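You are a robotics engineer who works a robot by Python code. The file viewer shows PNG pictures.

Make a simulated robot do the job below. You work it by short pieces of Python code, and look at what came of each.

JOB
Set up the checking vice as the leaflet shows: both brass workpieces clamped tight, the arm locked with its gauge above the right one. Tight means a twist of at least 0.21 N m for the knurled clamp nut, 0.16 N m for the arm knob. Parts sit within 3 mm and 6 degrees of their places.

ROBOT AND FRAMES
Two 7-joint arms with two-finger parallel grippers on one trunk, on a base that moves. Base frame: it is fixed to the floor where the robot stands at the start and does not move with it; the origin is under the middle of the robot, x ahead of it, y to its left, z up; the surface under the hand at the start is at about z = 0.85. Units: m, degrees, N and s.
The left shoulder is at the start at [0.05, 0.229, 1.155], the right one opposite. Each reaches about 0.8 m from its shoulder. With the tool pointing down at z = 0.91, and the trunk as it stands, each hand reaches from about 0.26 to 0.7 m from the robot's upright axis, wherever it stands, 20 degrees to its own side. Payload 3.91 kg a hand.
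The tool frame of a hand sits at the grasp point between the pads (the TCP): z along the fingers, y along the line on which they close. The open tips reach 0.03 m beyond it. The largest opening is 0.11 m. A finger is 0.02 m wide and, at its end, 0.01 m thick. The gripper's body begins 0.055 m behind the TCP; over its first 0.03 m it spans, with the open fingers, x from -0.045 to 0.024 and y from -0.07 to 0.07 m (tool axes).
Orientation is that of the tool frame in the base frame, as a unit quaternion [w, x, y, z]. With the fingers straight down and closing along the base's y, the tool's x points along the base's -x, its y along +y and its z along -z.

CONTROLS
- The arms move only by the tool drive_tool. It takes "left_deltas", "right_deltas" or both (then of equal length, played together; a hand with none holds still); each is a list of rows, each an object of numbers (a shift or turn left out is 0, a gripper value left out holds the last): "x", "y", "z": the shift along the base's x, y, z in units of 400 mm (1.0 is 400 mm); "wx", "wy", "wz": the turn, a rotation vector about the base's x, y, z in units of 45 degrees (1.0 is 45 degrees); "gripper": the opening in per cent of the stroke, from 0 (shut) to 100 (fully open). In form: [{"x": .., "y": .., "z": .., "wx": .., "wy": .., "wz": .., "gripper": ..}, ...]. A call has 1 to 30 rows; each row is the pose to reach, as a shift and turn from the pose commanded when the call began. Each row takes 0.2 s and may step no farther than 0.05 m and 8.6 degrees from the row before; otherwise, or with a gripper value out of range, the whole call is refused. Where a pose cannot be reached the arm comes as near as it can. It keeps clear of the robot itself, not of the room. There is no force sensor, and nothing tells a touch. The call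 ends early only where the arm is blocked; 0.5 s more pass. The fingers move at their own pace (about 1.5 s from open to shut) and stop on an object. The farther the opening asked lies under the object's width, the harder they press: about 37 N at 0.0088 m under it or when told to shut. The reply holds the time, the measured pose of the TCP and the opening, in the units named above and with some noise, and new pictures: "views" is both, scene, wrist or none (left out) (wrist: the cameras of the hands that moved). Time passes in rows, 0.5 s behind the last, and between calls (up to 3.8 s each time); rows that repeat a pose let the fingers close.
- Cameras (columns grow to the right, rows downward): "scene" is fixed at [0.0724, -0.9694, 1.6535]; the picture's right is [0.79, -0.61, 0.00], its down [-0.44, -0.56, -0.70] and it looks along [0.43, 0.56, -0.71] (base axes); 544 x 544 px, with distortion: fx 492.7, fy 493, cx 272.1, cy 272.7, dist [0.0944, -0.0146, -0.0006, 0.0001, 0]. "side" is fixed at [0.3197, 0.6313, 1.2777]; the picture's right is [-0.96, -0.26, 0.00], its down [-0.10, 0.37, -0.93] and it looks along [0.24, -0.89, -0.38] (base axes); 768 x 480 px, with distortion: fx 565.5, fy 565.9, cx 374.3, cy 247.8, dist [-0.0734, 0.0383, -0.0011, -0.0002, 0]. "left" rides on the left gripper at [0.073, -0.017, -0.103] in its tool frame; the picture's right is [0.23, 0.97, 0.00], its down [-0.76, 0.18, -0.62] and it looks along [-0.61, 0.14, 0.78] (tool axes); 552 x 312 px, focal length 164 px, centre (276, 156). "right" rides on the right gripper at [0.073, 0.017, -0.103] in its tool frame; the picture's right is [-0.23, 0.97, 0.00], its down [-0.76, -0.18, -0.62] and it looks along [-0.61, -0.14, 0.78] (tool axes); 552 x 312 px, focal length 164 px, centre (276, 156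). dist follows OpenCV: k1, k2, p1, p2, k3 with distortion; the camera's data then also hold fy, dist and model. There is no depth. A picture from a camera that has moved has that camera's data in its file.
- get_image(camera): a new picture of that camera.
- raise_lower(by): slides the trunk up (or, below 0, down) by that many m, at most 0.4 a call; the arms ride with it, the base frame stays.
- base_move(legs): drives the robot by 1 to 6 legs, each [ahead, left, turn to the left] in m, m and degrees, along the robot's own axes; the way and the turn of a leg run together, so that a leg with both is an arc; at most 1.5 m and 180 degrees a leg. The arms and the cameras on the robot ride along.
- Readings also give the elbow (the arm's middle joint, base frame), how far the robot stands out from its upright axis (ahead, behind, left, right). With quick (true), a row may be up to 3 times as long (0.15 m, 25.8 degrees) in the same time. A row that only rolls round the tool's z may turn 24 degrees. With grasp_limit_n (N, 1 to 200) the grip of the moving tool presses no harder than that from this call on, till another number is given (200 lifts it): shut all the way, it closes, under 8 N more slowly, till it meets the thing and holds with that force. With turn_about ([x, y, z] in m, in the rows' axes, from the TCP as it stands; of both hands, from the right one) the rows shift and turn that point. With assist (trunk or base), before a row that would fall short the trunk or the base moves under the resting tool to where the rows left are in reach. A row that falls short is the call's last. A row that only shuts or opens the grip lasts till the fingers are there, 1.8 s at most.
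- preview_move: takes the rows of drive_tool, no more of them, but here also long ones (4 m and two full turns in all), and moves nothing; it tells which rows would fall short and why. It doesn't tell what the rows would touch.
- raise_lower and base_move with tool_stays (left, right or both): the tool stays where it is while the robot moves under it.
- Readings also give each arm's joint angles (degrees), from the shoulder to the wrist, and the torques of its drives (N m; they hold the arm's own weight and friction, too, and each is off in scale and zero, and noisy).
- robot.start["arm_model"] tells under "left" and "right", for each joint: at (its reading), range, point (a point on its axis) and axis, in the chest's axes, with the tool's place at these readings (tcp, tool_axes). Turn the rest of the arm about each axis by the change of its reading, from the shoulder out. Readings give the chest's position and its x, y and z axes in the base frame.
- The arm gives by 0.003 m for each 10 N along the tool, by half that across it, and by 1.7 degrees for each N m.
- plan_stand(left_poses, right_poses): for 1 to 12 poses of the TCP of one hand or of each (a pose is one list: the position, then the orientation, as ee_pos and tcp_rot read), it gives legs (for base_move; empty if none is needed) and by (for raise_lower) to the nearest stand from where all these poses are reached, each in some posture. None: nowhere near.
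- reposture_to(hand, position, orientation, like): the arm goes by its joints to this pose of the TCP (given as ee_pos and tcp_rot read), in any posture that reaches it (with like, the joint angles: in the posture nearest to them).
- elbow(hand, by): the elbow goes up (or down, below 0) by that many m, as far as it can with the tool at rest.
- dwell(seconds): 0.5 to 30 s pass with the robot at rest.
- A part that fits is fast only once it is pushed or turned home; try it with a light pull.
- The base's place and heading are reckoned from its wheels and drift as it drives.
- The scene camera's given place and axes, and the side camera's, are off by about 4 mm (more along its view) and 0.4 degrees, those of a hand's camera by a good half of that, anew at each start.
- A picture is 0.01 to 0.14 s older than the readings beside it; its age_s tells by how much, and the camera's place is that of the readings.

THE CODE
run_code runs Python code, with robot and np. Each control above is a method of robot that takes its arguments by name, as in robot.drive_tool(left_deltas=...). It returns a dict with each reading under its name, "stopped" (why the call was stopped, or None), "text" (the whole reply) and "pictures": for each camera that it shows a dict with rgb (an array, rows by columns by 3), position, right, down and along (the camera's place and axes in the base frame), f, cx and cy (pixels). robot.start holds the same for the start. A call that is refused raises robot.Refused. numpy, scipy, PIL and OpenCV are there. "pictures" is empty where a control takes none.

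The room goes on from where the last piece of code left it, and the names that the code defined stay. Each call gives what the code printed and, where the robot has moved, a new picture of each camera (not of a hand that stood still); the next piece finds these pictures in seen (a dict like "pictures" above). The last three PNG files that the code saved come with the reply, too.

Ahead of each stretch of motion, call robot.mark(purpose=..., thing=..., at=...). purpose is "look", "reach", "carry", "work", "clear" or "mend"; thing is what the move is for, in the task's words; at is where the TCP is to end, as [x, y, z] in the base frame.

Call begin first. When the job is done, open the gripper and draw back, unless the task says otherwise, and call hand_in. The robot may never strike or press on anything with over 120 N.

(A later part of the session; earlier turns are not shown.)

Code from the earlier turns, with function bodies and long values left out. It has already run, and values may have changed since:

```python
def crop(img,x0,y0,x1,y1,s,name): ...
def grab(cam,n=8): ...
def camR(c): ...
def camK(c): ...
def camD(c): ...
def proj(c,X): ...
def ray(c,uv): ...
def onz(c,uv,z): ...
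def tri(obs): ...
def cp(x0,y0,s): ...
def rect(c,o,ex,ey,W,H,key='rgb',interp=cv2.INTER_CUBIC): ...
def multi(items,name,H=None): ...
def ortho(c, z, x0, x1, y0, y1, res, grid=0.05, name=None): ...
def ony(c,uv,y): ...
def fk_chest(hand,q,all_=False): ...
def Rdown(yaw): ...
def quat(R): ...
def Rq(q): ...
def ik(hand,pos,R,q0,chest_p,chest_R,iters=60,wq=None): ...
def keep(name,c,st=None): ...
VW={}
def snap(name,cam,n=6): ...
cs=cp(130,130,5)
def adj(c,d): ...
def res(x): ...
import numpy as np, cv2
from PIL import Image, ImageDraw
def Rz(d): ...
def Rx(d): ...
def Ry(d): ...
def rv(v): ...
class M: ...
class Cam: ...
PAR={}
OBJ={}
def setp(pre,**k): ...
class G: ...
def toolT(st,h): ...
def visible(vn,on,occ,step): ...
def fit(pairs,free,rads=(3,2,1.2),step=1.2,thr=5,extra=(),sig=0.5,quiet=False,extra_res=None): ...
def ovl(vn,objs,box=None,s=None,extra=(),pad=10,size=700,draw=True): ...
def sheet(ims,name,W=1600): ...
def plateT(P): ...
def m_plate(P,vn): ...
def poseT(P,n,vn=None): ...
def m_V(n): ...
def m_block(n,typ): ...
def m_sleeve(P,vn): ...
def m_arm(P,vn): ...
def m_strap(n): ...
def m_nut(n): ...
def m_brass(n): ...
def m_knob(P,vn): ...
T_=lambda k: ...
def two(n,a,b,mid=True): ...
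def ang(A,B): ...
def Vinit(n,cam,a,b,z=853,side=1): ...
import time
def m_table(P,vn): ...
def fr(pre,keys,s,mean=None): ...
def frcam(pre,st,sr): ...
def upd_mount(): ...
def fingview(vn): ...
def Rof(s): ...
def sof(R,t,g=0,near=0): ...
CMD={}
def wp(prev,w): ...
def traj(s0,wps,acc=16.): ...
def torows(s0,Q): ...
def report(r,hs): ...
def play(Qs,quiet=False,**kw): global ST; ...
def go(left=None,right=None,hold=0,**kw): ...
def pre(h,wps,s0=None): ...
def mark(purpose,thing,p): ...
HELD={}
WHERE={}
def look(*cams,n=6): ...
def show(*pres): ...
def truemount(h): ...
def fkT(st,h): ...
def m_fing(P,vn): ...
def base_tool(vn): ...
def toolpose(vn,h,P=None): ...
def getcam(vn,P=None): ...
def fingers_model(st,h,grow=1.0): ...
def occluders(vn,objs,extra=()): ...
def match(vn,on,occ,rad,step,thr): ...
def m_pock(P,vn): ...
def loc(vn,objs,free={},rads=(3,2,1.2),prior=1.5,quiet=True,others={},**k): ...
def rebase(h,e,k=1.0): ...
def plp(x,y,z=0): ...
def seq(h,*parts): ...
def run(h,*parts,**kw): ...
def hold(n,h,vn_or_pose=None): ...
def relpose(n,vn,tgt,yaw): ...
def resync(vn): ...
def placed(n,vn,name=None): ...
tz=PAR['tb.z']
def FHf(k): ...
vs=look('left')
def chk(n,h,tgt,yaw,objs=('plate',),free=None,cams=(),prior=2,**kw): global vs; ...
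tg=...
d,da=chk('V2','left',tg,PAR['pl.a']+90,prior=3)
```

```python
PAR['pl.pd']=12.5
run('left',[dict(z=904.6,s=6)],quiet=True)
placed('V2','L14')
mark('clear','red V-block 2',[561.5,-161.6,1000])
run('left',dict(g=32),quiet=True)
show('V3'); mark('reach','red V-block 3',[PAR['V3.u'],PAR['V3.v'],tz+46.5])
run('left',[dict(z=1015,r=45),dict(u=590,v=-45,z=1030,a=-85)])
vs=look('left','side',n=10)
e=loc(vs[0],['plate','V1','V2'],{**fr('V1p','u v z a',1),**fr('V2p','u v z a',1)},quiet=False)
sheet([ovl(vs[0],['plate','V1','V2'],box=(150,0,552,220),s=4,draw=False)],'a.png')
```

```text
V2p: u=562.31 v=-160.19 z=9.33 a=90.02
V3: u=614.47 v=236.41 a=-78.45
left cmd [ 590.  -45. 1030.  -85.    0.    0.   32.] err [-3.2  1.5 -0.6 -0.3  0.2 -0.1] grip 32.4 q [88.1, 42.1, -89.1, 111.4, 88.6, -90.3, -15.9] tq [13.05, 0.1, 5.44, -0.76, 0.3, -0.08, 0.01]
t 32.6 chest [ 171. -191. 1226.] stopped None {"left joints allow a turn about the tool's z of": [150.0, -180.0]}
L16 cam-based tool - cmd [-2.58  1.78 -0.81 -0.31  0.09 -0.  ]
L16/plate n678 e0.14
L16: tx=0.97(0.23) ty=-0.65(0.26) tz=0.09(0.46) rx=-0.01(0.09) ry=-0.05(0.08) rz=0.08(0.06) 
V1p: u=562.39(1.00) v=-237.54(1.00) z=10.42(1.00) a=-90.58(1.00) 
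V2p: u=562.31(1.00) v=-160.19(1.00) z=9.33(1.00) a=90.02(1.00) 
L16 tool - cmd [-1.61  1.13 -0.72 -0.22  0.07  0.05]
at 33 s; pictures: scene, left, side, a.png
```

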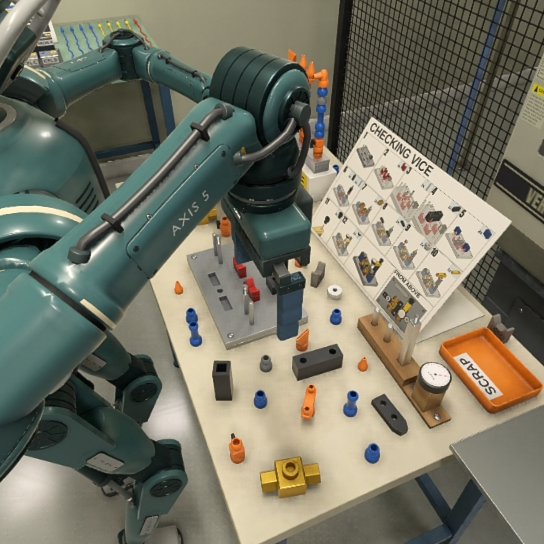

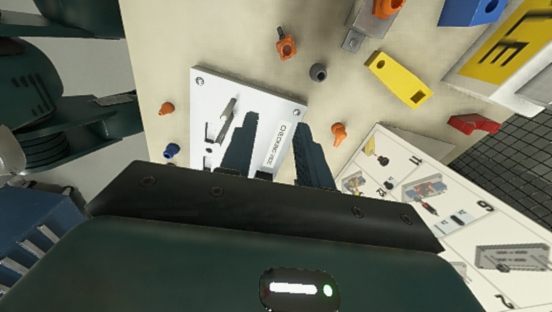

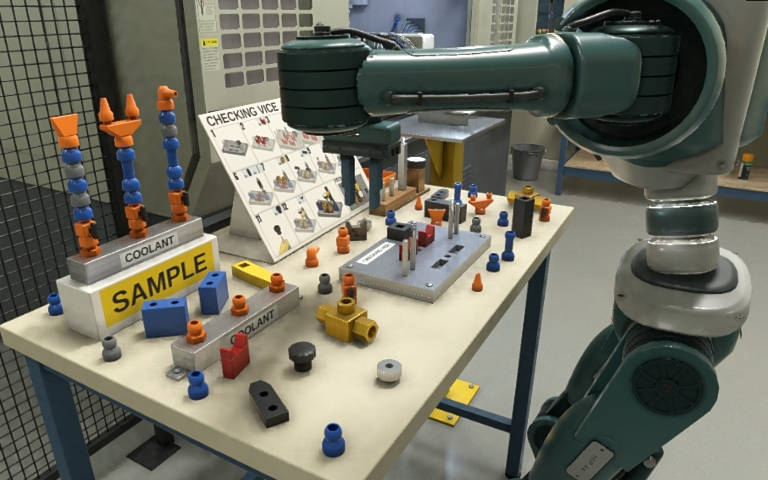

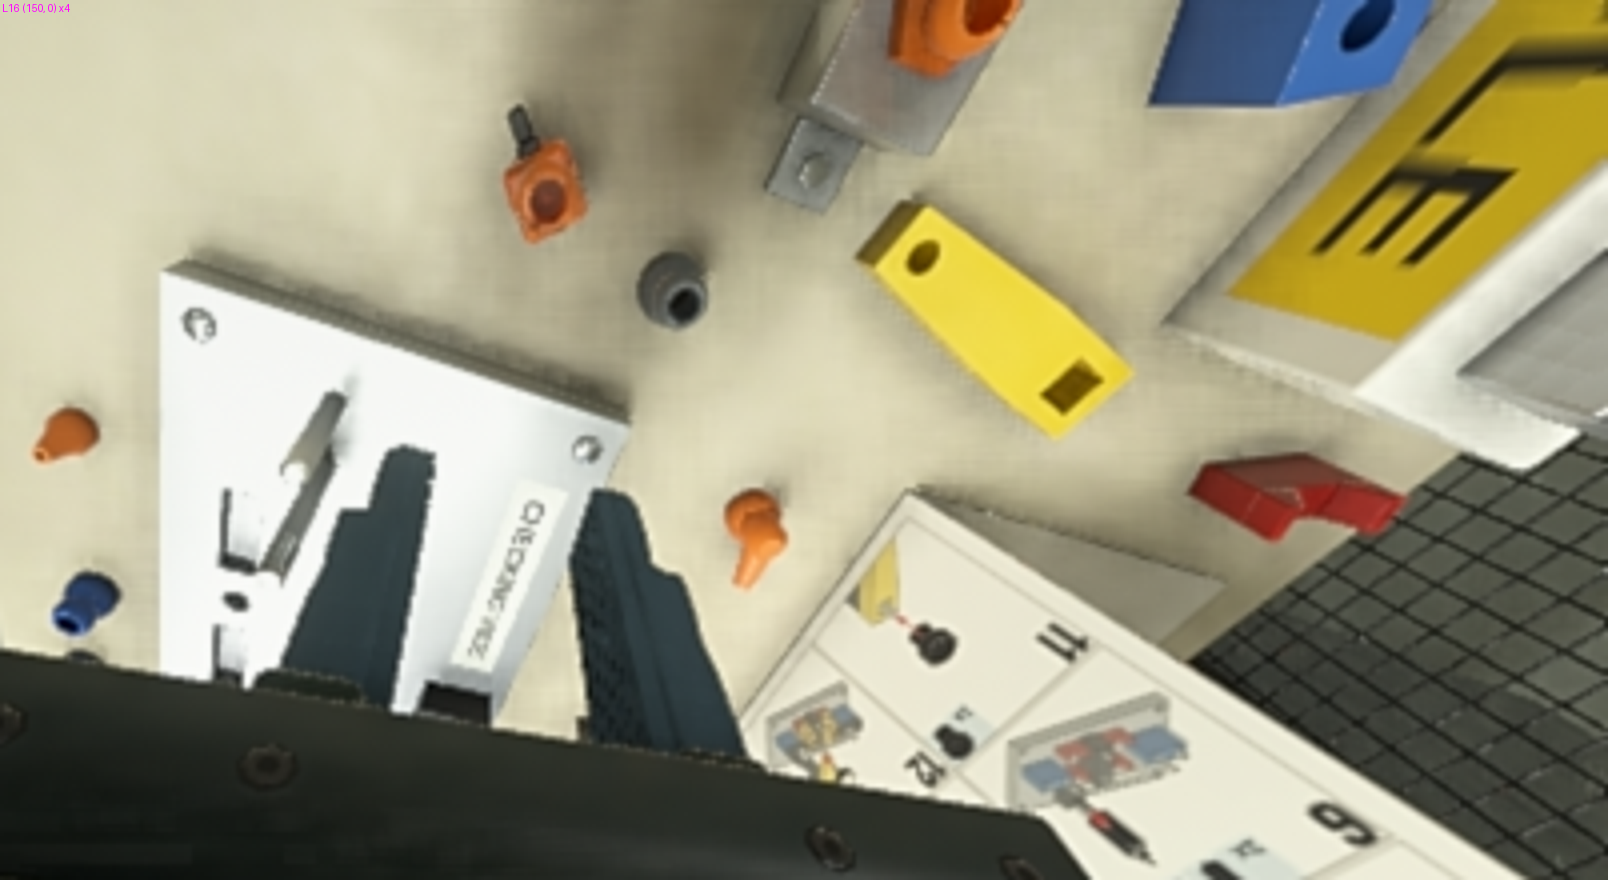

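```python
c16=getcam('L16'); q=cp(150,0,4)
A=c16.onz(q(1203,464),tz); B=c16.onz(q(1307,454),tz); print(A,B,np.linalg.norm(A-B))
an=ang(A,B); c=(A+B)/2-8*np.array([-np.sin(np.radians(an)),np.cos(np.radians(an)),0]); setp('V4',u=c[0],v=c[1],a=an)
cD=getcam('D0'); cS=getcam('S0')
def tri2(obs):
    A=np.zeros((3,3));b=np.zeros(3)
    for vn,uv in obs:
        c=getcam(vn); d=c.ray(uv); M_=np.eye(3)-np.outer(d,d); A+=M_; b+=M_@c.o
    X=np.linalg.solve(A,b); print(np.round(X,1),[np.round(getcam(vn).proj(X)-np.array(uv),1).tolist() for vn,uv in obs]); return X
d4=cp(0,60,4)
print('stand corners'); print(c16.onz(q(1163,322),tz),cD.onz(d4(400,1120),tz),cD.onz(d4(270,1070),tz))
tri2([('L16',q(1355,392)),('D0',d4(866,702)),('S0',cs(886,245))])
tri2([('L16',q(1522,470)),('S0',cs(1035,205))])
print('leaflet'); a=cp(300,105,5); b=cp(190,80,6)
LTL=tri2([('S0',a(358,62)),('D0',b(50,208))]); LTR=tri2([('S0',a(1058,580)),('D0',b(797,57))]); LBL=tri2([('S0',a(40,602)),('D0',b(505,1098)),('L16',q(908,490))])
print(c16.onz(q(1225,580),tz))
print('hose tops'); s3=cp(170,0,3.5)
tri2([('S0',s3(538,245)),('D0',d4(652,103))]); tri2([('S0',s3(496,215)),('D0',d4(516,137))]); tri2([('S0',cs(938,130)),('D0',d4(722,632))])
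def m_stand(P,vn):
    p=G(P,'STD'); m=M(); m.box(0,0,p.lx,p.ly,0,p.H); m.box(0,0,p.mx,p.my,p.H,p.H2)
    for k in (-1,0,1): m.cylinder(0,k*p.d,14,p.H2,290,top=False,bot=False,side=False)
    return m.at(Rz(p.a),[p.u,p.v,P.get('tb.z')])
def m_mani(P,vn):
    p=G(P,'MAN'); m=M(); m.box(0,0,p.lx,p.ly,0,p.H)
    for k in (-1,0,1): m.cylinder(0,k*p.d,13,p.H,p.H+27,top=False,bot=False,side=False)
    return m.at(Rz(p.a),[p.u,p.v,P.get('tb.z')])
OBJ.update(stand=m_stand,mani=m_mani)
setp('STD',u=870,v=148,a=0,lx=70,ly=240,H=70,mx=40,my=210,H2=100,d=75); setp('MAN',u=680,v=160,a=0,lx=40,ly=210,H=30,d=75)
sheet([ovl('D0',['stand','mani'],s=3),ovl('S0',['stand','mani'],s=4),ovl('L16',['stand','mani','V4'],s=3)],'a.png')
```

```text
[905.9815  -1.9855 849.9579] [945.5811  16.0216 849.9579] 43.50163746474251
stand corners
[834.3945  37.7689 849.9579] [837.403  280.8442 849.9579] [911.789  283.2885 849.9579]
[827.7  37.7 930. ] [[0.1, -1.3], [1.4, 0.6], [0.9, -0.9]]
[911.   36.2 929.2] [[1.3, 0.2], [-0.1, 0.4]]
leaflet
[ 933.2  -49.2 1114.4] [[0.2, -0.5], [0.3, 0.5]]
[ 949.4 -467.  1114.8] [[-0.3, 0.5], [-0.2, -0.3]]
[786.  -53.2 854. ] [[-0.3, 0.4], [-0.2, -0.1], [0.4, 0.2]]
[976.7531 -45.8701 849.9579]
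hose tops
[ 871.    75.  1181.8] [[0.0, -0.1], [0.0, 0.1]]
[ 872.2  138.1 1177. ] [[-0.1, 0.2], [-0.2, -0.3]]
[871.8  73.8 965.2] [[0.3, -0.6], [0.6, 0.7]]
at 33 s; pictures: a.png
```

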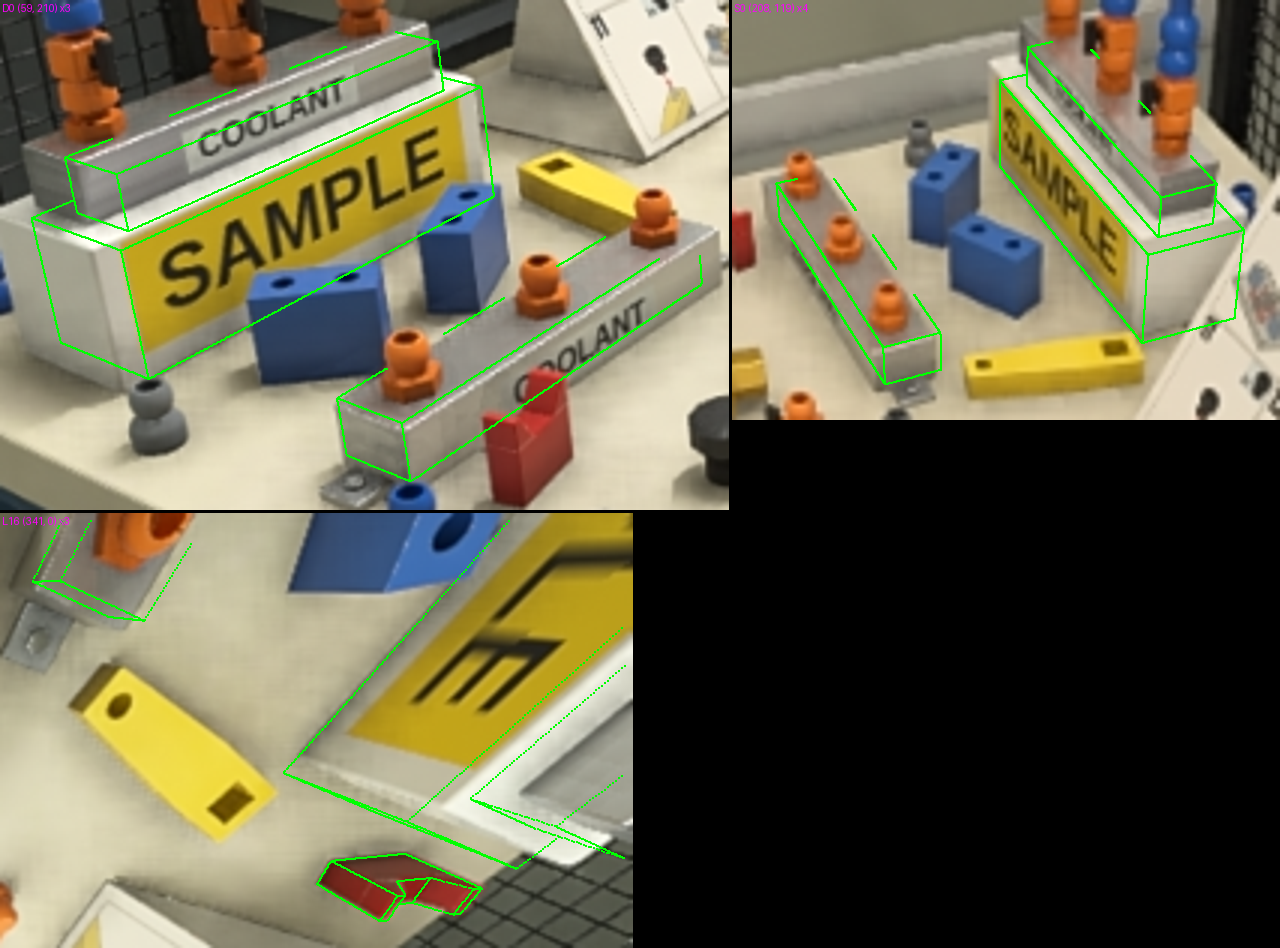

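```python
setp('STD',u=872,v=159,a=0,lx=80,ly=244,H=80,mx=40,my=220,H2=110,d=85); setp('MAN',u=677,v=156,a=0,lx=40,ly=220,H=30,d=85)
fit({'D0':['stand','mani'],'S0':['stand','mani'],'L16':['stand','mani','V4','arm'],'L1':['mani'],'R1':['stand']},{**fr('STD','u v lx ly H mx my H2',4),**fr('MAN','u v lx ly H',4),'STD.a':1,'MAN.a':1,**fr('V4','u v a',3)},rads=(4,3,2,1.2),step=2)
sheet([ovl('D0',['stand','mani'],s=3),ovl('S0',['stand','mani'],s=4),ovl('L16',['stand','mani','V4','arm'],s=4),ovl('L1',['V4'],s=12)],'a.png')
```

```text
D0/stand n752 e0.32 D0/mani n316 e0.16 S0/stand n733 e0.43 S0/mani n314 e0.22 L16/stand n247 e0.33 L16/mani n87 e0.54 L16/V4 n133 e0.25 L16/arm n205 e0.34 L1/mani n377 e0.31 R1/stand n618 e0.38
STD: u=873.72(0.15) v=159.07(0.07) lx=83.08(0.23) ly=246.69(0.17) H=77.22(0.09) mx=39.85(0.25) my=220.03(0.24) H2=112.93(0.09) 
MAN: u=672.48(0.12) v=160.39(0.14) lx=43.32(0.17) ly=222.90(0.29) H=32.19(0.13) 
STD: a=-0.19(0.04) 
MAN: a=-0.12(0.06) 
V4: u=927.77(0.34) v=0.72(0.11) a=24.58(0.43)
at 33 s; pictures: a.png
```

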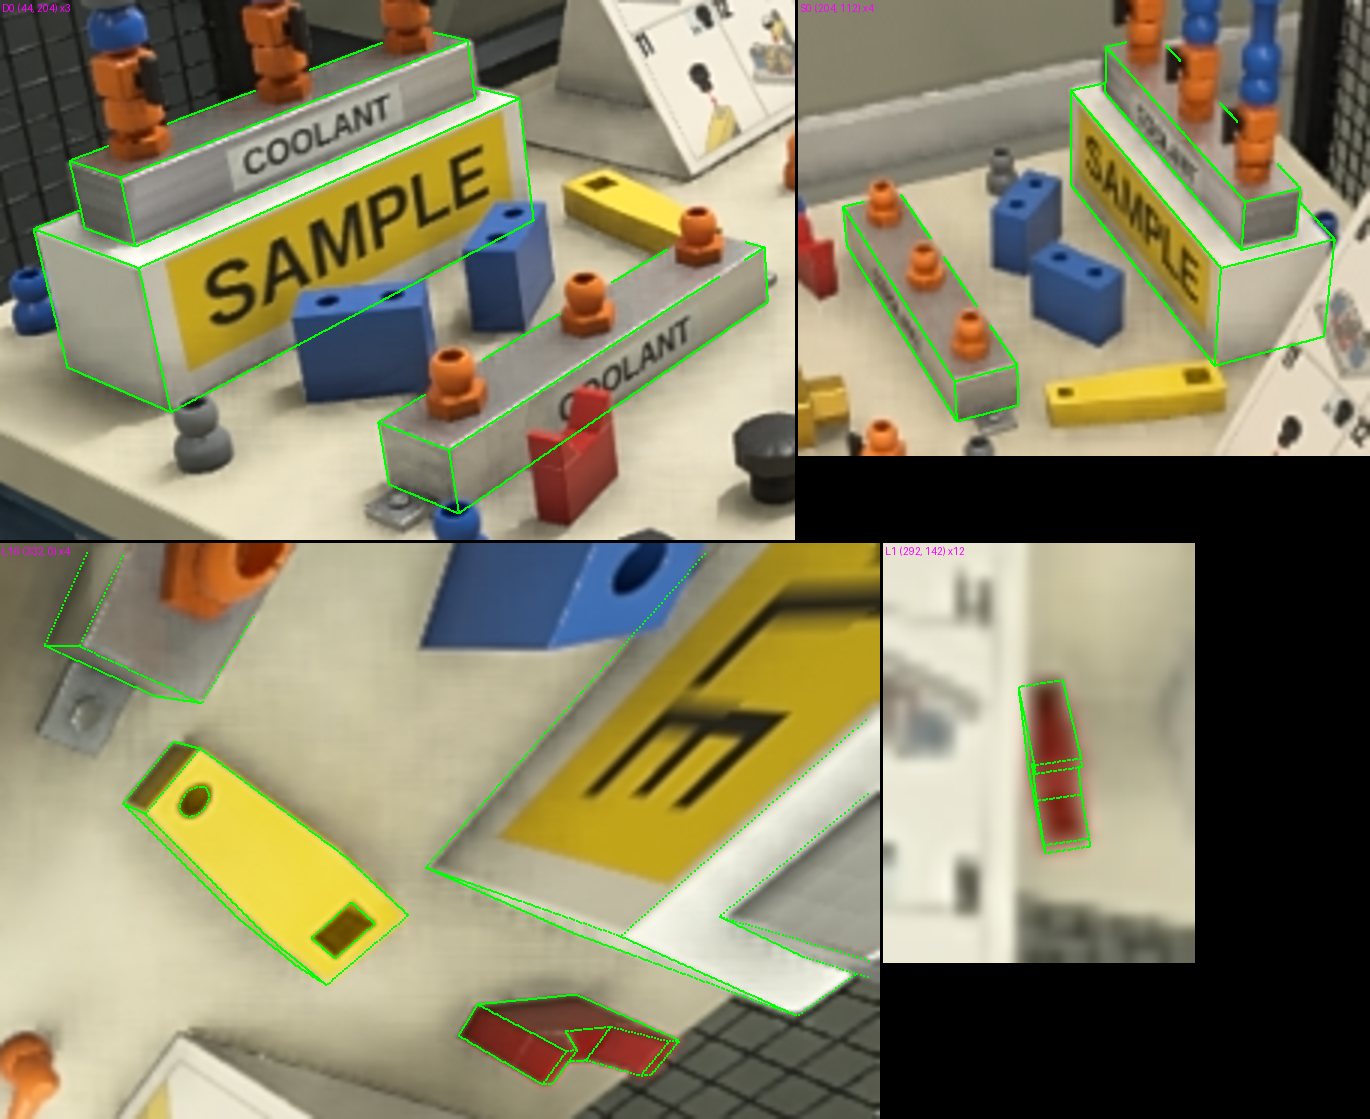

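```python
def toolplane(vn,h,axis,val,lo,hi,res=0.35,pose=None):
    R,t=pose if pose is not None else (toolpose(vn,h) if h in VW[vn].get('pair',{}) else toolT(VW[vn]['st'],h))
    cam=getcam(vn); a=np.arange(lo[0],hi[0],res); b=np.arange(lo[1],hi[1],res); A,B=np.meshgrid(a,b)
    X=np.stack([np.full_like(A,val),A,B],-1) if axis=='x' else np.stack([A,np.full_like(A,val),B],-1)
    m=cam.proj(X@R.T+t).astype(np.float32); img=np.clip(255*(VW[vn]['f32']/255)**0.6,0,255).astype(np.uint8)
    im=Image.fromarray(cv2.remap(img,m[...,0],m[...,1],cv2.INTER_CUBIC)); d=ImageDraw.Draw(im)
    for x in range(int(np.ceil(lo[0]/20))*20,hi[0],20):
        d.text(((x-lo[0])/res-6,0),str(x),fill=(255,0,0))
        for z in range(int(np.ceil(lo[1]/20))*20,hi[1],20):
            u,v=(x-lo[0])/res,(z-lo[1])/res; d.line([u-3,v,u+3,v],fill=(255,0,0)); d.line([u,v-3,u,v+3],fill=(255,0,0))
    for z in range(int(np.ceil(lo[1]/20))*20,hi[1],20): d.text((0,(z-lo[1])/res-5),str(z),fill=(255,0,0))
    return im
sheet([toolplane('D5','left','x',24,(-110,-260),(110,45)),toolplane('D2','left','x',24,(-110,-260),(110,45))],'a.png')
VW['S0']['pair']={'left':'L0','right':'R0'}; VW['D0']['pair']={'left':'L0','right':'R0'}
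sheet([toolplane('S0','left','y',-60,(-110,-260),(130,45)),toolplane('S2','right','y',-60,(-110,-260),(130,45))],'b.png')
cam=getcam('L16'); R,t=toolpose('L16','left')
for uv in [(135,161),(407,196),(88,207),(441,250),(97,217),(437,256)]:
    d=R.T@cam.ray(uv); o=R.T@(cam.o-t); print(uv,[np.round(o+d*(x-o[0])/d[0],1) for x in (24,)])
crop(VW['L16']['rgb'],0,130,552,312,3,'c.png')
```

```text
(135, 161) [array([ 24. , -52.9, -57.3])]
(407, 196) [array([ 24. ,  54.4, -52.1])]
(88, 207) [array([ 24. , -52.9, -74.6])]
(441, 250) [array([ 24. ,  51.3, -74.8])]
(97, 217) [array([ 24. , -49.3, -76.7])]
(437, 256) [array([ 24. ,  47.7, -76.9])]
at 33 s; pictures: a.png, b.png, c.png
```

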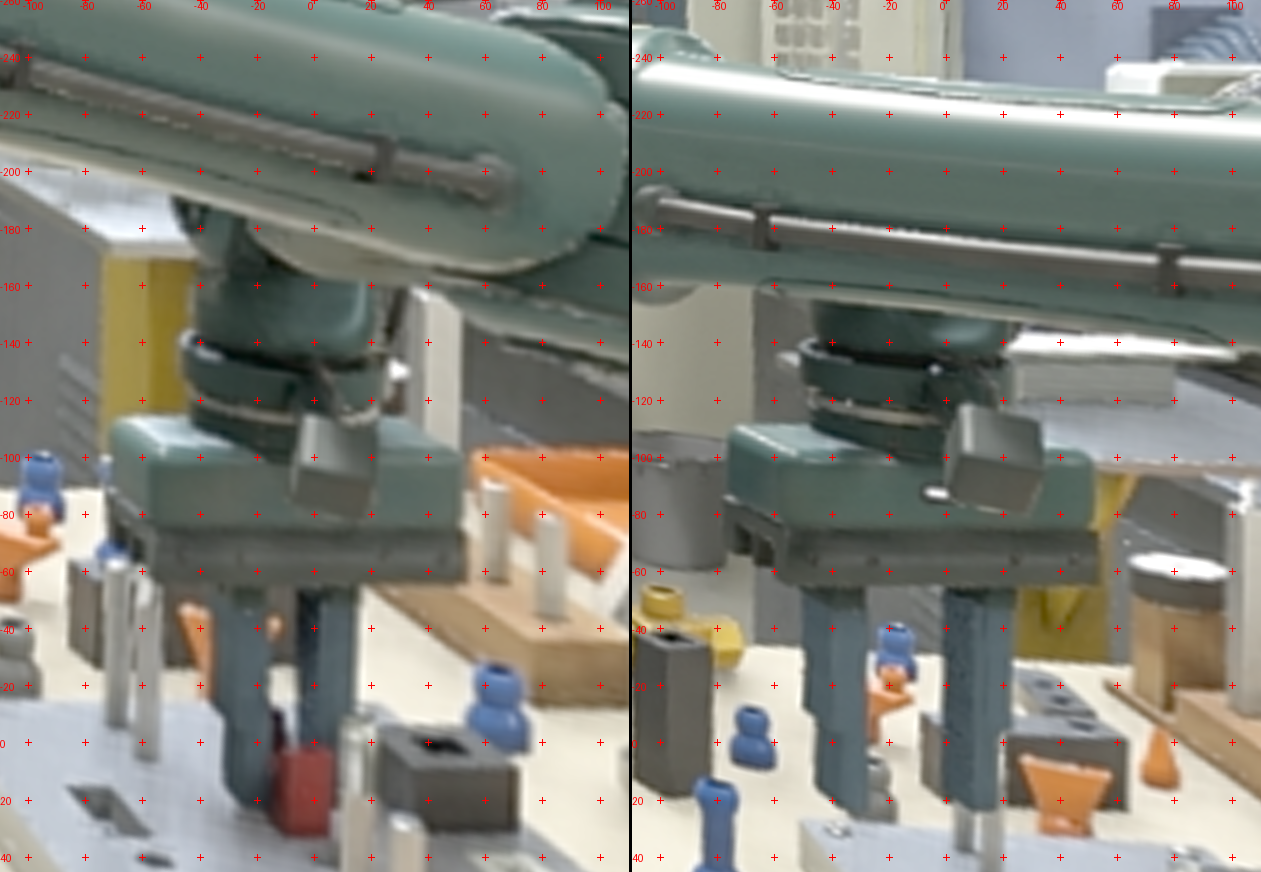

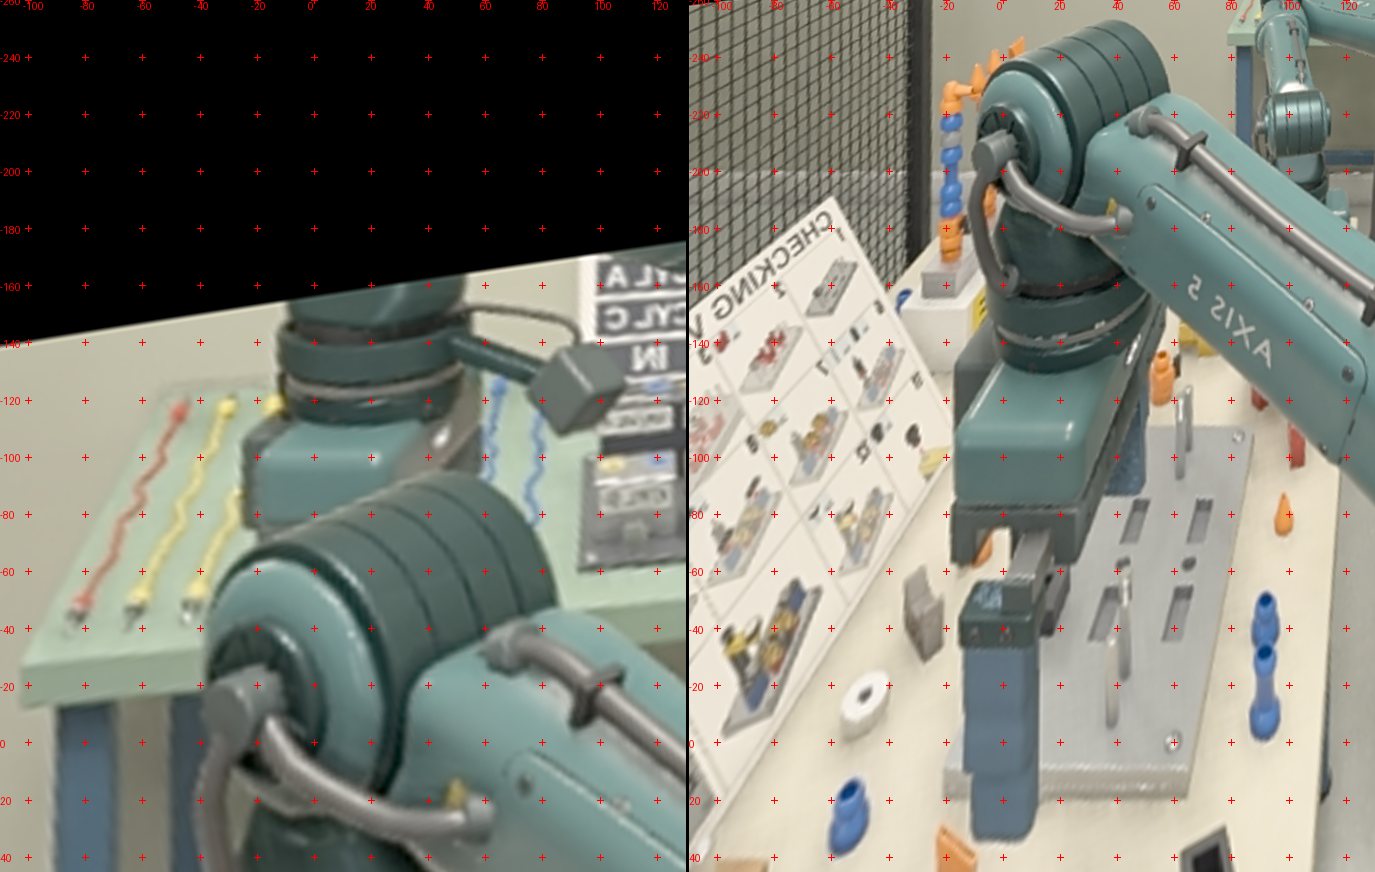

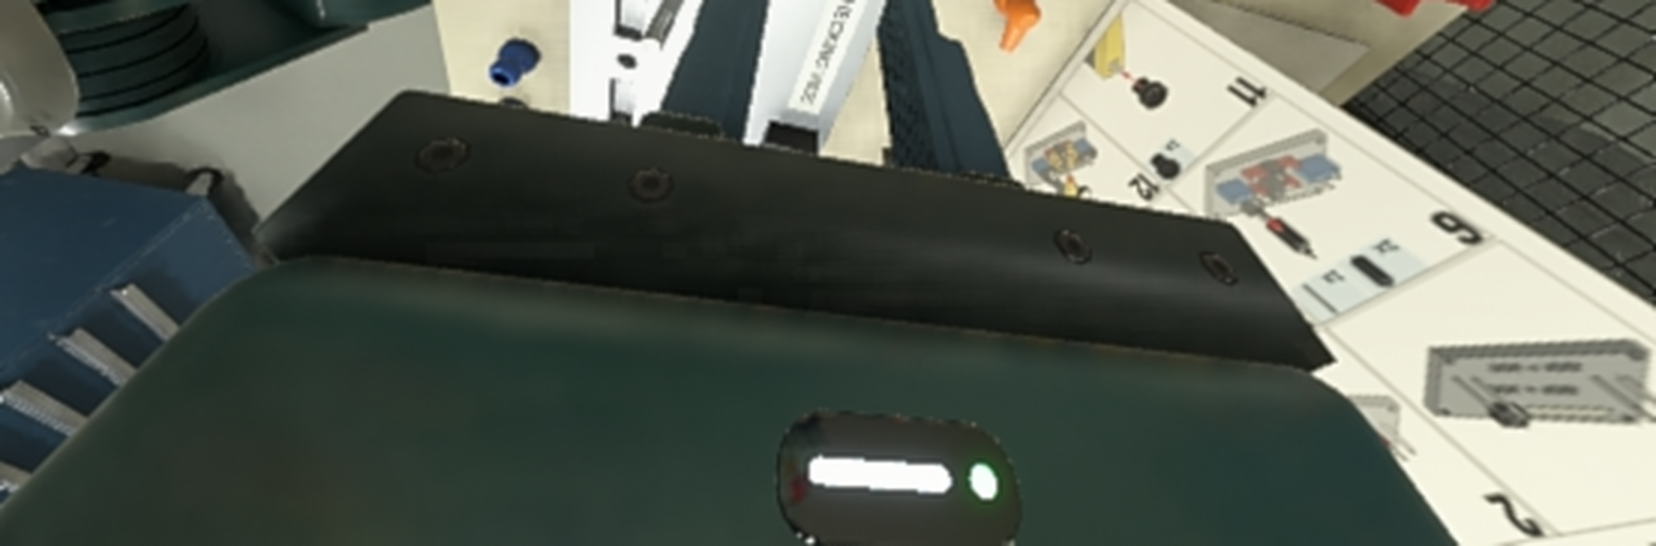

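```python
def boxpts(x0,x1,y0,y1,z0,z1,s=5):
    g=[np.linspace(a,b,max(2,int(np.ceil((b-a)/s))+1)) for a,b in ((x0,x1),(y0,y1),(z0,z1))]
    X=np.stack(np.meshgrid(*g,indexing='ij'),-1); m=np.zeros(X.shape[:3],bool); m[[0,-1]]=1; m[:,[0,-1]]=1; m[:,:,[0,-1]]=1
    return X[m]
def cylpts(r,z0,z1,s=6):
    a=np.linspace(0,2*np.pi,int(6.28*r/s),endpoint=False); return np.array([(r*np.cos(t),r*np.sin(t),z) for t in a for z in np.arange(z0,z1+.1,s)])
def grip_pts(h,g):
    w=g/2; sy=-1 if h=='left' else 1; P={}
    f=np.r_[boxpts(-10,10,w,w+11,5,30),boxpts(-11,11,w,w+16,-40,5),boxpts(-14,14,w-2,w+16,-55,-40)]
    P['fing']=(np.r_[f,f*[1,-1,1]],0); P['body']=(np.r_[boxpts(-24.5,24.5,-54,54,-107,-54),boxpts(-45,-24,-35,35,-112,-58),cylpts(36,-160,-105)],0)
    P['wrist']=(np.array([[0,0,-190.]]),58); P['cam']=(np.array([[79,19*sy,-110.]]),22); P['stalk']=(np.linspace([35,8*sy,-130.],[75,18*sy,-114.],6),8)
    return P
def sd_box(X,c,half,R=None):
    d=X-c
    if R is not None: d=d@R
    q=np.abs(d)-half; return np.linalg.norm(np.maximum(q,0),axis=1)+np.minimum(q.max(1),0)
def sd_cyl(X,u,v,r,z0,z1):
    a=np.hypot(X[:,0]-u,X[:,1]-v)-r; b=np.abs(X[:,2]-(z0+z1)/2)-(z1-z0)/2; return np.hypot(np.maximum(a,0),np.maximum(b,0))+np.minimum(np.maximum(a,b),0)
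ex=LTR-LTL; ey=LTL-LBL; Rl=np.array([ex/np.linalg.norm(ex),ey/np.linalg.norm(ey),np.cross(ex,ey)/np.linalg.norm(np.cross(ex,ey))]).T
OB={'table':lambda X:X[:,2]-tz,
 'leaflet':lambda X:sd_box(X,LBL+ex/2+ey/2-Rl[:,2]*2,np.array([np.linalg.norm(ex)/2+1,np.linalg.norm(ey)/2+1,3]),Rl),
 'easelbase':lambda X:sd_box(X,np.array([885,-255,tz]),np.array([95,209,4])),
 'stand':lambda X:sd_box(X,np.array([873,159,tz]),np.array([42,123.5,79])),
 'standmani':lambda X:sd_box(X,np.array([873.7,159,tz]),np.array([21,111,113])),
 'hoses':lambda X:np.min([sd_cyl(X,872.5,v,14.5,960,1185) for v in (74,159,244)]+[sd_box(X,np.array([853,v,1008.]),np.array([8,5,17])) for v in (74,159,244)]+[sd_cyl(X,865,80,32,1150,1185),sd_box(X,np.array([872,159,1140.]),np.array([16,40,45])),sd_box(X,np.array([872,244,1130.]),np.array([25,25,35]))],0),
 'mani':lambda X:np.min([sd_box(X,np.array([672.5,160.4,tz]),np.array([22,112,32.5]))]+[sd_cyl(X,672.5,160+k*85,14,tz,tz+62) for k in (-1,0,1)],0),
 'studs':lambda X:np.min([sd_cyl(X,*plp(0,s*83)[:2],5,870,plp(0,0,83)[2]) for s in (1,-1)]+[sd_cyl(X,*plp(0,s*113)[:2],5,870,plp(0,0,65)[2]) for s in (1,-1)],0),
 'plate':lambda X:np.minimum(sd_box(X,plp(25,0,-11),np.array([90,140,11])),sd_box(X,plp(88,-39,0),np.array([18.5,18.5,24])))}
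def sd_part(n):
    def f(X):
        R,t=poseT(PAR,WHERE.get(n,n)); m=OBJ[n](PAR,None); pts=[]
        for so in m.sol:
            if isinstance(so[0],str): pts+=[(so[1]-so[3],so[2]-so[3],so[4]),(so[1]+so[3],so[2]+so[3],so[5])]
            else: pts+=list(so)
        pts=np.array(pts,float); lo,hi=pts.min(0),pts.max(0); return sd_box(X,t+R@((lo+hi)/2),(hi-lo)/2,R)
    return f
def clear(h,s,obs,parts=(),GP=None,detail=False,extra=None):
    R=Rof(s); GP=dict(GP or grip_pts(h,s[6])); out={}
    if extra is not None: GP['load']=(extra,0)
    for gn,(P,r) in GP.items():
        X=P@R.T+s[:3]
        for on in obs: out[gn,on]=OB[on](X).min()-r
        for on in parts: out[gn,on]=sd_part(on)(X).min()-r
    if detail: return [(k,round(float(v),1)) for k,v in sorted(out.items(),key=lambda kv:kv[1])[:detail]]
    return min(out.values())
V4c=np.array([PAR['V4.u'],PAR['V4.v'],tz]); a4=PAR['V4.a']; e4=np.array([np.cos(np.radians(a4)),np.sin(np.radians(a4)),0])
GP=grip_pts('left',30); obs4=['leaflet','stand','standmani','hoses']
def g4(psi,th,sl,zt,flip,roll=0):
    s=np.array([0,0,0,psi+180*flip,-th*(1-2*flip),roll,30.]); tip=V4c+e4*sl+[0,0,zt]; s[:3]=tip-30*Rof(s)[:,2]; return s
print(Rof(g4(0,40,0,20,0)))
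for flip in (0,1):
  for th in (20,30,35,40,45,50,60):
    row=[]
    for psi in (-10,-5,0,5,10,15,20,25):
        row.append(max((clear('left',g4(psi,th,sl,20,flip),obs4,GP=GP),sl) for sl in (-8,0,6)))
    print(flip,th,' '.join('%5.1f(%2d)'%x for x in row))
```

```text
[[-0.766   0.      0.6428]
 [ 0.      1.      0.    ]
 [-0.6428  0.     -0.766 ]]
0 20 -11.8( 0)  -8.1(-8)  -3.4(-8)  -2.5(-8)  -2.0( 0)  -1.1( 0)  -2.5(-8)  -5.2(-8)
0 30 -13.6(-8)  -8.7(-8)  -3.4(-8)  -2.9(-8)  -2.7( 6)  -2.9(-8)  -2.8(-8)  -2.5( 6)
0 35 -13.7(-8)  -8.7(-8)  -4.2(-8)  -4.2( 0)  -3.2(-8)  -2.9( 6)  -2.8(-8)  -2.8( 6)
0 40 -13.7(-8) -10.4(-8) -10.4( 6)  -9.3(-8)  -3.7(-8)  -2.9(-8)  -3.0( 0)  -3.0( 6)
0 45 -16.9(-8) -16.9( 6) -13.5(-8)  -9.6(-8)  -3.6(-8)  -2.9(-8)  -2.9(-8)  -2.9( 0)
0 50 -20.0(-8) -17.6(-8) -15.7(-8)  -9.5(-8)  -3.9(-8)  -2.9( 0)  -2.9( 0)  -2.9(-8)
0 60 -22.4(-8) -19.3(-8) -15.9(-8)  -9.6(-8)  -3.7(-8)  -3.0(-8)  -4.9(-8) -10.5(-8)
1 20 -11.8( 0)  -8.1(-8)  -3.4(-8)  -2.5(-8)  -2.0( 0)  -2.5( 0)  -3.0(-8)  -5.2(-8)
1 30 -13.6(-8)  -8.7(-8)  -3.4(-8)  -2.9(-8)  -2.7( 6)  -2.9( 6)  -2.9( 6)  -2.9( 0)
1 35 -13.7(-8)  -8.7(-8)  -4.2(-8)  -4.2( 0)  -3.2(-8)  -2.9( 6)  -2.8( 6)  -2.9( 0)
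1 40 -13.7(-8) -10.4(-8) -10.4( 6)  -9.3(-8)  -3.7(-8)  -2.9(-8)  -2.9( 6)  -3.0( 0)
1 45 -16.9(-8) -16.9( 6) -13.5(-8)  -9.6(-8)  -3.6(-8)  -2.9(-8)  -2.9(-8)  -2.8( 6)
1 50 -20.0(-8) -17.6(-8) -15.7(-8)  -9.5(-8)  -3.9(-8)  -3.0( 0)  -2.9( 0)  -2.9( 6)
1 60 -22.4(-8) -19.3(-8) -15.9(-8)  -9.6(-8)  -3.7(-8)  -2.9( 0)  -2.9(-8)  -3.0( 6)
at 33 s; pictures: none, as the robot has not moved
```

```python
from scipy.optimize import differential_evolution
OB['leafthick']=lambda X:sd_box(X,LBL+ex/2+ey/2-Rl[:,2]*40,np.array([np.linalg.norm(ex)/2+1,np.linalg.norm(ey)/2+1,41]),Rl)
print(Rl[:,2])
def thin(GP,k=3): return {n:(P[::k] if len(P)>50 else P,r) for n,(P,r) in GP.items()}
def edges_pts(h,g):
    w=g/2; sy=-1 if h=='left' else 1
    def be(x0,x1,y0,y1,z0,z1,s=7): return boxpts(x0,x1,y0,y1,z0,z1,s)
    f=np.r_[be(-10,10,w,w+11,5,30),be(-11,11,w,w+16,-55,5)]
    P=grip_pts(h,g); P['fing']=(np.r_[f,f*[1,-1,1]],0); P['body']=(np.r_[be(-24.5,24.5,-54,54,-107,-54),be(-45,-24,-35,35,-112,-58),cylpts(36,-160,-105,12)],0); return P
GPs=edges_pts('left',26)
obs4=['leafthick','stand','standmani','hoses','table']
def mis(s):
    y=Rof(s)[:,1]; n=np.array([-e4[1],e4[0],0]); return np.degrees(np.arccos(min(1,abs(y@n)))), np.degrees(np.arcsin(y[2]))
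t0=time.time()
for flip in (0,1):
  for rollmax in (0.01,10,20):
    def cost(x):
        s=g4(x[0],x[1],x[2],x[3],flip,x[4]); return -clear('left',s,obs4,GP=GPs)
    r=differential_evolution(cost,[(-5,45),(25,75),(-16,8),(14,34),(-rollmax,rollmax)],maxiter=18,popsize=8,seed=1,polish=False)
    s=g4(*r.x[:4],flip,r.x[4]); print(flip,np.round(r.x,1),round(-r.fun,1),np.round(mis(s),1),clear('left',s,obs4,GP=GPs,detail=4),round(time.time()-t0))
```

```text
[-0.8698 -0.0334  0.4923]
0 [ 1.3 43.4 -0.8 31.1 -0. ] -5.4 [23.3 -0. ] [(('body', 'standmani'), -5.4), (('body', 'leafthick'), -5.4), (('body', 'stand'), -3.7), (('body', 'hoses'), 6.3)] 3
0 [ 0.7 45.2 -5.8 33.  -1. ] -5.3 [24.6 -0.7] [(('body', 'leafthick'), -5.3), (('body', 'standmani'), -5.2), (('body', 'stand'), -4.9), (('body', 'hoses'), 6.2)] 6
0 [ 1.9 38.2 -8.  24.9 -2.1] -5.4 [24.1 -1.7] [(('body', 'leafthick'), -5.4), (('body', 'standmani'), -5.4), (('body', 'stand'), -4.9), (('body', 'hoses'), 5.7)] 9
1 [ 0.6 46.2 -2.1 33.5  0. ] -5.4 [24.  0.] [(('body', 'standmani'), -5.4), (('body', 'leafthick'), -5.3), (('body', 'stand'), -4.9), (('body', 'hoses'), 6.2)] 13
1 [ 1.7 41.1 -8.9 30.5  2.4] -5.2 [24.5  1.8] [(('body', 'standmani'), -5.2), (('body', 'leafthick'), -5.2), (('body', 'stand'), -3.0), (('body', 'hoses'), 5.8)] 15
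1 [  3.4  35.2 -12.2  32.5   4.1] -5.6 [23.8  3.4] [(('body', 'leafthick'), -5.6), (('body', 'standmani'), -5.2), (('body', 'stand'), 3.7), (('body', 'hoses'), 4.7)] 19
at 33 s; pictures: none, as the robot has not moved
```

```python
print('post base',cD.onz((152,455),0),'fence bottom',cD.onz((60,425),100),cD.onz((5,450),100))
print('green table legs',cS.onz((28,275),0),cS.onz((43,254),0),cS.onz((168,140),0),'wall',cS.onz((200,150),0),cS.onz((265,137),0))
print('table legs',cD.onz((514,476),0),'back edge',c16.onz(q(1460,455),tz),c16.onz(q(1190,660),tz),cD.onz((3,326),tz))
c=getcam('D16')
for uv in [(612,280),(600,370),(573,395),(535,425),(622,340)]:
    d_=c.ray(uv); print(uv,[np.round(c.o+d_*(v-c.o[1])/d_[1]) for v in (-70,-190,-310)])
obs4=['leaflet','leafthick','stand','standmani','hoses']
GPr=edges_pts('left',50)
def gR(az,th,rho,tip,g=50):
    R=Rz(az)@Ry(-th)@np.diag([-1.,1,-1])@Rz(rho); return sof(R,tip-30*R[:,2],g)
for rho0 in (90,-90):
  for th in (20,25,30,35,40,45,50):
    best=max((clear('left',gR(az,th,rho0+dr,V4c+[0,0,22]),obs4,GP=GPr),az,dr) for az in (-10,-5,0,5,10,15,20) for dr in (-30,-20,-10,0,10,20,30))
    print(rho0,th,np.round(best,1),clear('left',gR(best[1],th,rho0+best[2],V4c+[0,0,22]),obs4,GP=GPr,detail=3))
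crop(VW['D16']['rgb'],480,130,768,480,3,'a.png')
```

```text
post base [1445.5461 -160.8915    0.    ] fence bottom [1702.214  -35.601  100.   ] [1740.7392  117.5023  100.    ]
green table legs [ -70.4275 1063.9068    0.    ] [   5.9018 1189.6582    0.    ] [ 848.3755 2025.0473    0.    ] wall [1001.8508 1827.9372    0.    ] [1443.7951 1814.957     0.    ]
table legs [ 422.9357 -641.3188    0.    ] back edge [1010.9995   36.9376  849.9579] [1010.9075  -92.5322  849.9579] [1000.9285  331.5981  849.9579]
(612, 280) [array([209., -70., 946.]), array([ 218., -190.,  894.]), array([ 227., -310.,  841.])]
(600, 370) [array([203., -70., 802.]), array([ 211., -190.,  727.]), array([ 219., -310.,  651.])]
(573, 395) [array([234., -70., 747.]), array([ 247., -190.,  662.]), array([ 260., -310.,  578.])]
(535, 425) [array([283., -70., 670.]), array([ 304., -190.,  573.]), array([ 326., -310.,  477.])]
(622, 340) [array([181., -70., 859.]), array([ 186., -190.,  793.]), array([ 191., -310.,  726.])]
90 20 [-6.5 -5.  30. ] [(('body', 'standmani'), -6.5), (('body', 'leafthick'), -4.9), (('wrist', 'hoses'), -2.9)]
90 25 [ -2.2  -5.  -30. ] [(('body', 'leafthick'), -2.2), (('body', 'leaflet'), -0.1), (('wrist', 'hoses'), 2.6)]
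90 30 [  3.3 -10.  -30. ] [(('wrist', 'hoses'), 3.3), (('body', 'leafthick'), 3.8), (('body', 'standmani'), 6.4)]
90 35 [  5.2 -10.  -20. ] [(('body', 'stand'), 5.2), (('cam', 'standmani'), 6.4), (('body', 'standmani'), 7.8)]
90 40 [  6.5  -5.  -10. ] [(('body', 'stand'), 6.5), (('body', 'leafthick'), 8.0), (('body', 'leaflet'), 9.3)]
90 45 [4.8 0.  0. ] [(('body', 'leafthick'), 4.8), (('body', 'leaflet'), 5.8), (('body', 'stand'), 10.3)]
90 50 [5. 0. 0.] [(('body', 'leafthick'), 5.0), (('body', 'leaflet'), 6.0), (('cam', 'stand'), 7.2)]
-90 20 [-9.9 -5.  30. ] [(('cam', 'leafthick'), -9.9), (('cam', 'leaflet'), -9.9), (('body', 'standmani'), -6.5)]
-90 25 [-8.4 -5.  30. ] [(('body', 'standmani'), -8.4), (('cam', 'leafthick'), -4.0), (('cam', 'leaflet'), -4.0)]
-90 30 [-9.2  0.  30. ] [(('body', 'standmani'), -9.2), (('cam', 'leafthick'), -4.4), (('cam', 'leaflet'), -4.4)]
-90 35 [-6.6  5.  30. ] [(('body', 'stand'), -6.6), (('cam', 'leafthick'), -6.5), (('cam', 'leaflet'), -6.5)]
-90 40 [-6.2  5.  30. ] [(('body', 'stand'), -6.2), (('cam', 'leafthick'), -3.5), (('cam', 'leaflet'), -3.5)]
-90 45 [-5.9  5.  30. ] [(('body', 'stand'), -5.9), (('body', 'leafthick'), -3.0), (('body', 'leaflet'), -3.0)]
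-90 50 [ -7.6   0.  -20. ] [(('cam', 'leafthick'), -7.6), (('cam', 'leaflet'), -7.6), (('body', 'stand'), -7.5)]
at 33 s; pictures: a.png
```

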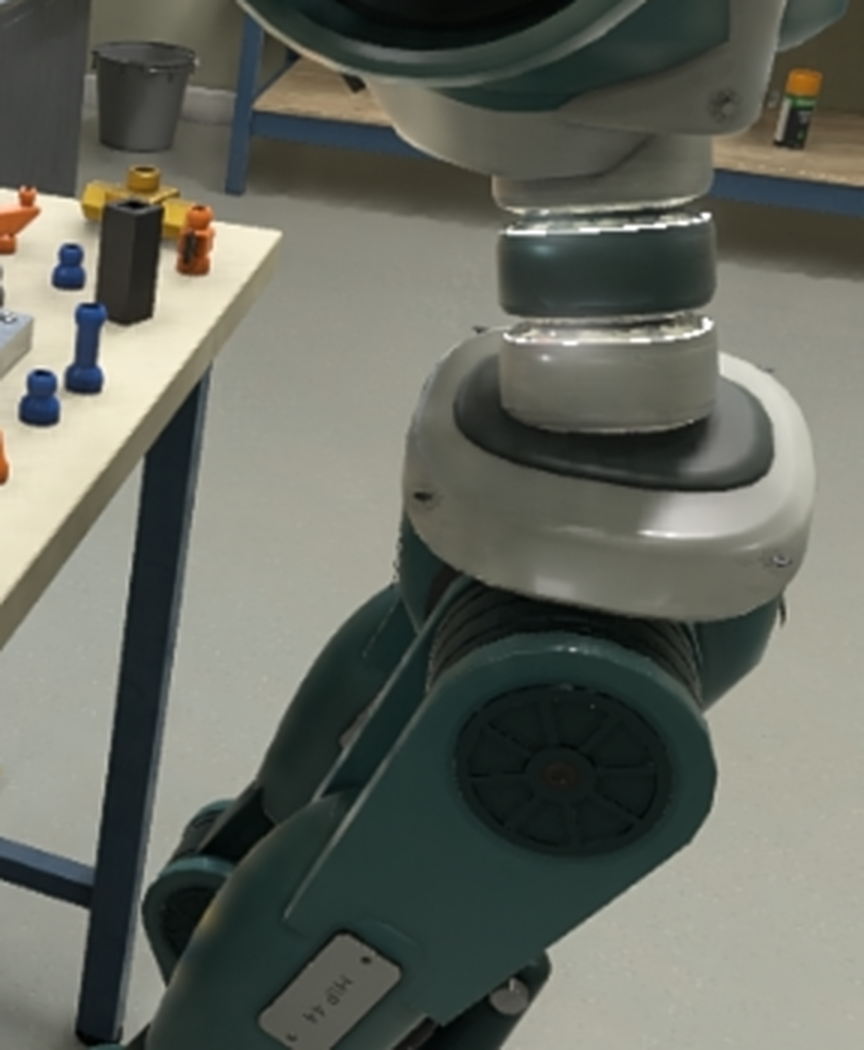

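```python
e=resync('L16')
sg=np.array([PAR['V3.u'],PAR['V3.v'],tz+46.5,PAR['V3.a'],0,0,30]); print(clear('left',sg,['mani','table','hoses'],['knob','s1','b1','b2','w1'],detail=4))
mark('reach','red V-block 3',sg)
run('left',[dict(u=sg[0],v=sg[1],z=1010,a=sg[3],g=30,r=50),dict(z=945,s=35)])
vs=look('left','side')
e=loc(vs[0],['V3','mani','s1','b1','b2','stand'],{**fr('V3','u v a',1.5),**fr('s1','u v a',1.5),**fr('b1','u v a',1),**fr('b2','u v a',1)},quiet=False,others={'D0':['V3','s1','b1','b2'],'S0':['V3','b1','b2']})
sheet([ovl(vs[0],['V3','mani','s1','b1','b2','knob','w1'],box=(100,0,552,200),s=3.5)],'a.png')
```

```text
[(('fing', 'mani'), 8.6), (('fing', 'table'), 16.5), (('fing', 's1'), 29.1), (('fing', 'knob'), 32.5)]
left cmd [614.5 236.4 945.  -78.5   0.    0.   30. ] err [ 2.3 -0.4 -2.6 -0.1 -0.1  0.1] grip 29.8 q [78.7, 71.0, -93.0, 91.6, 85.8, -76.4, -57.2] tq [10.09, 1.7, 5.73, -0.95, 0.25, 0.09, 0.03]
t 35.0 chest [ 171. -192. 1230.] stopped None {"left joints allow a turn about the tool's z of": [110.0, -230.0]}
L17 cam-based tool - cmd [ 3.1  -0.32 -2.39 -0.21  0.07  0.07]
L17/V3 n264 e0.27 L17/mani n304 e0.35 L17/s1 n151 e0.27 L17/b1 n339 e0.18 L17/stand n400 e0.57 D0/V3 n240 e0.32 D0/s1 n272 e0.21 D0/b1 n340 e0.23 D0/b2 n354 e0.12 S0/V3 n202 e0.30 S0/b1 n299 e0.12 S0/b2 n308 e0.11
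L17: tx=-0.71(0.07) ty=-0.53(0.12) tz=1.27(0.16) rx=-0.06(0.07) ry=0.10(0.04) rz=-0.17(0.03) 
V3: u=614.22(0.08) v=236.43(0.09) a=-78.70(0.22) 
s1: u=538.74(0.09) v=271.85(0.08) a=329.36(0.14) 
b1: u=768.46(0.09) v=213.81(0.08) a=41.42(0.22) 
b2: u=766.19(0.14) v=119.08(0.16) a=-61.52(0.23) 
L17 tool - cmd [ 2.38 -0.85 -1.11 -0.38  0.04 -0.04]
at 35 s; pictures: scene, left, side, a.png
```

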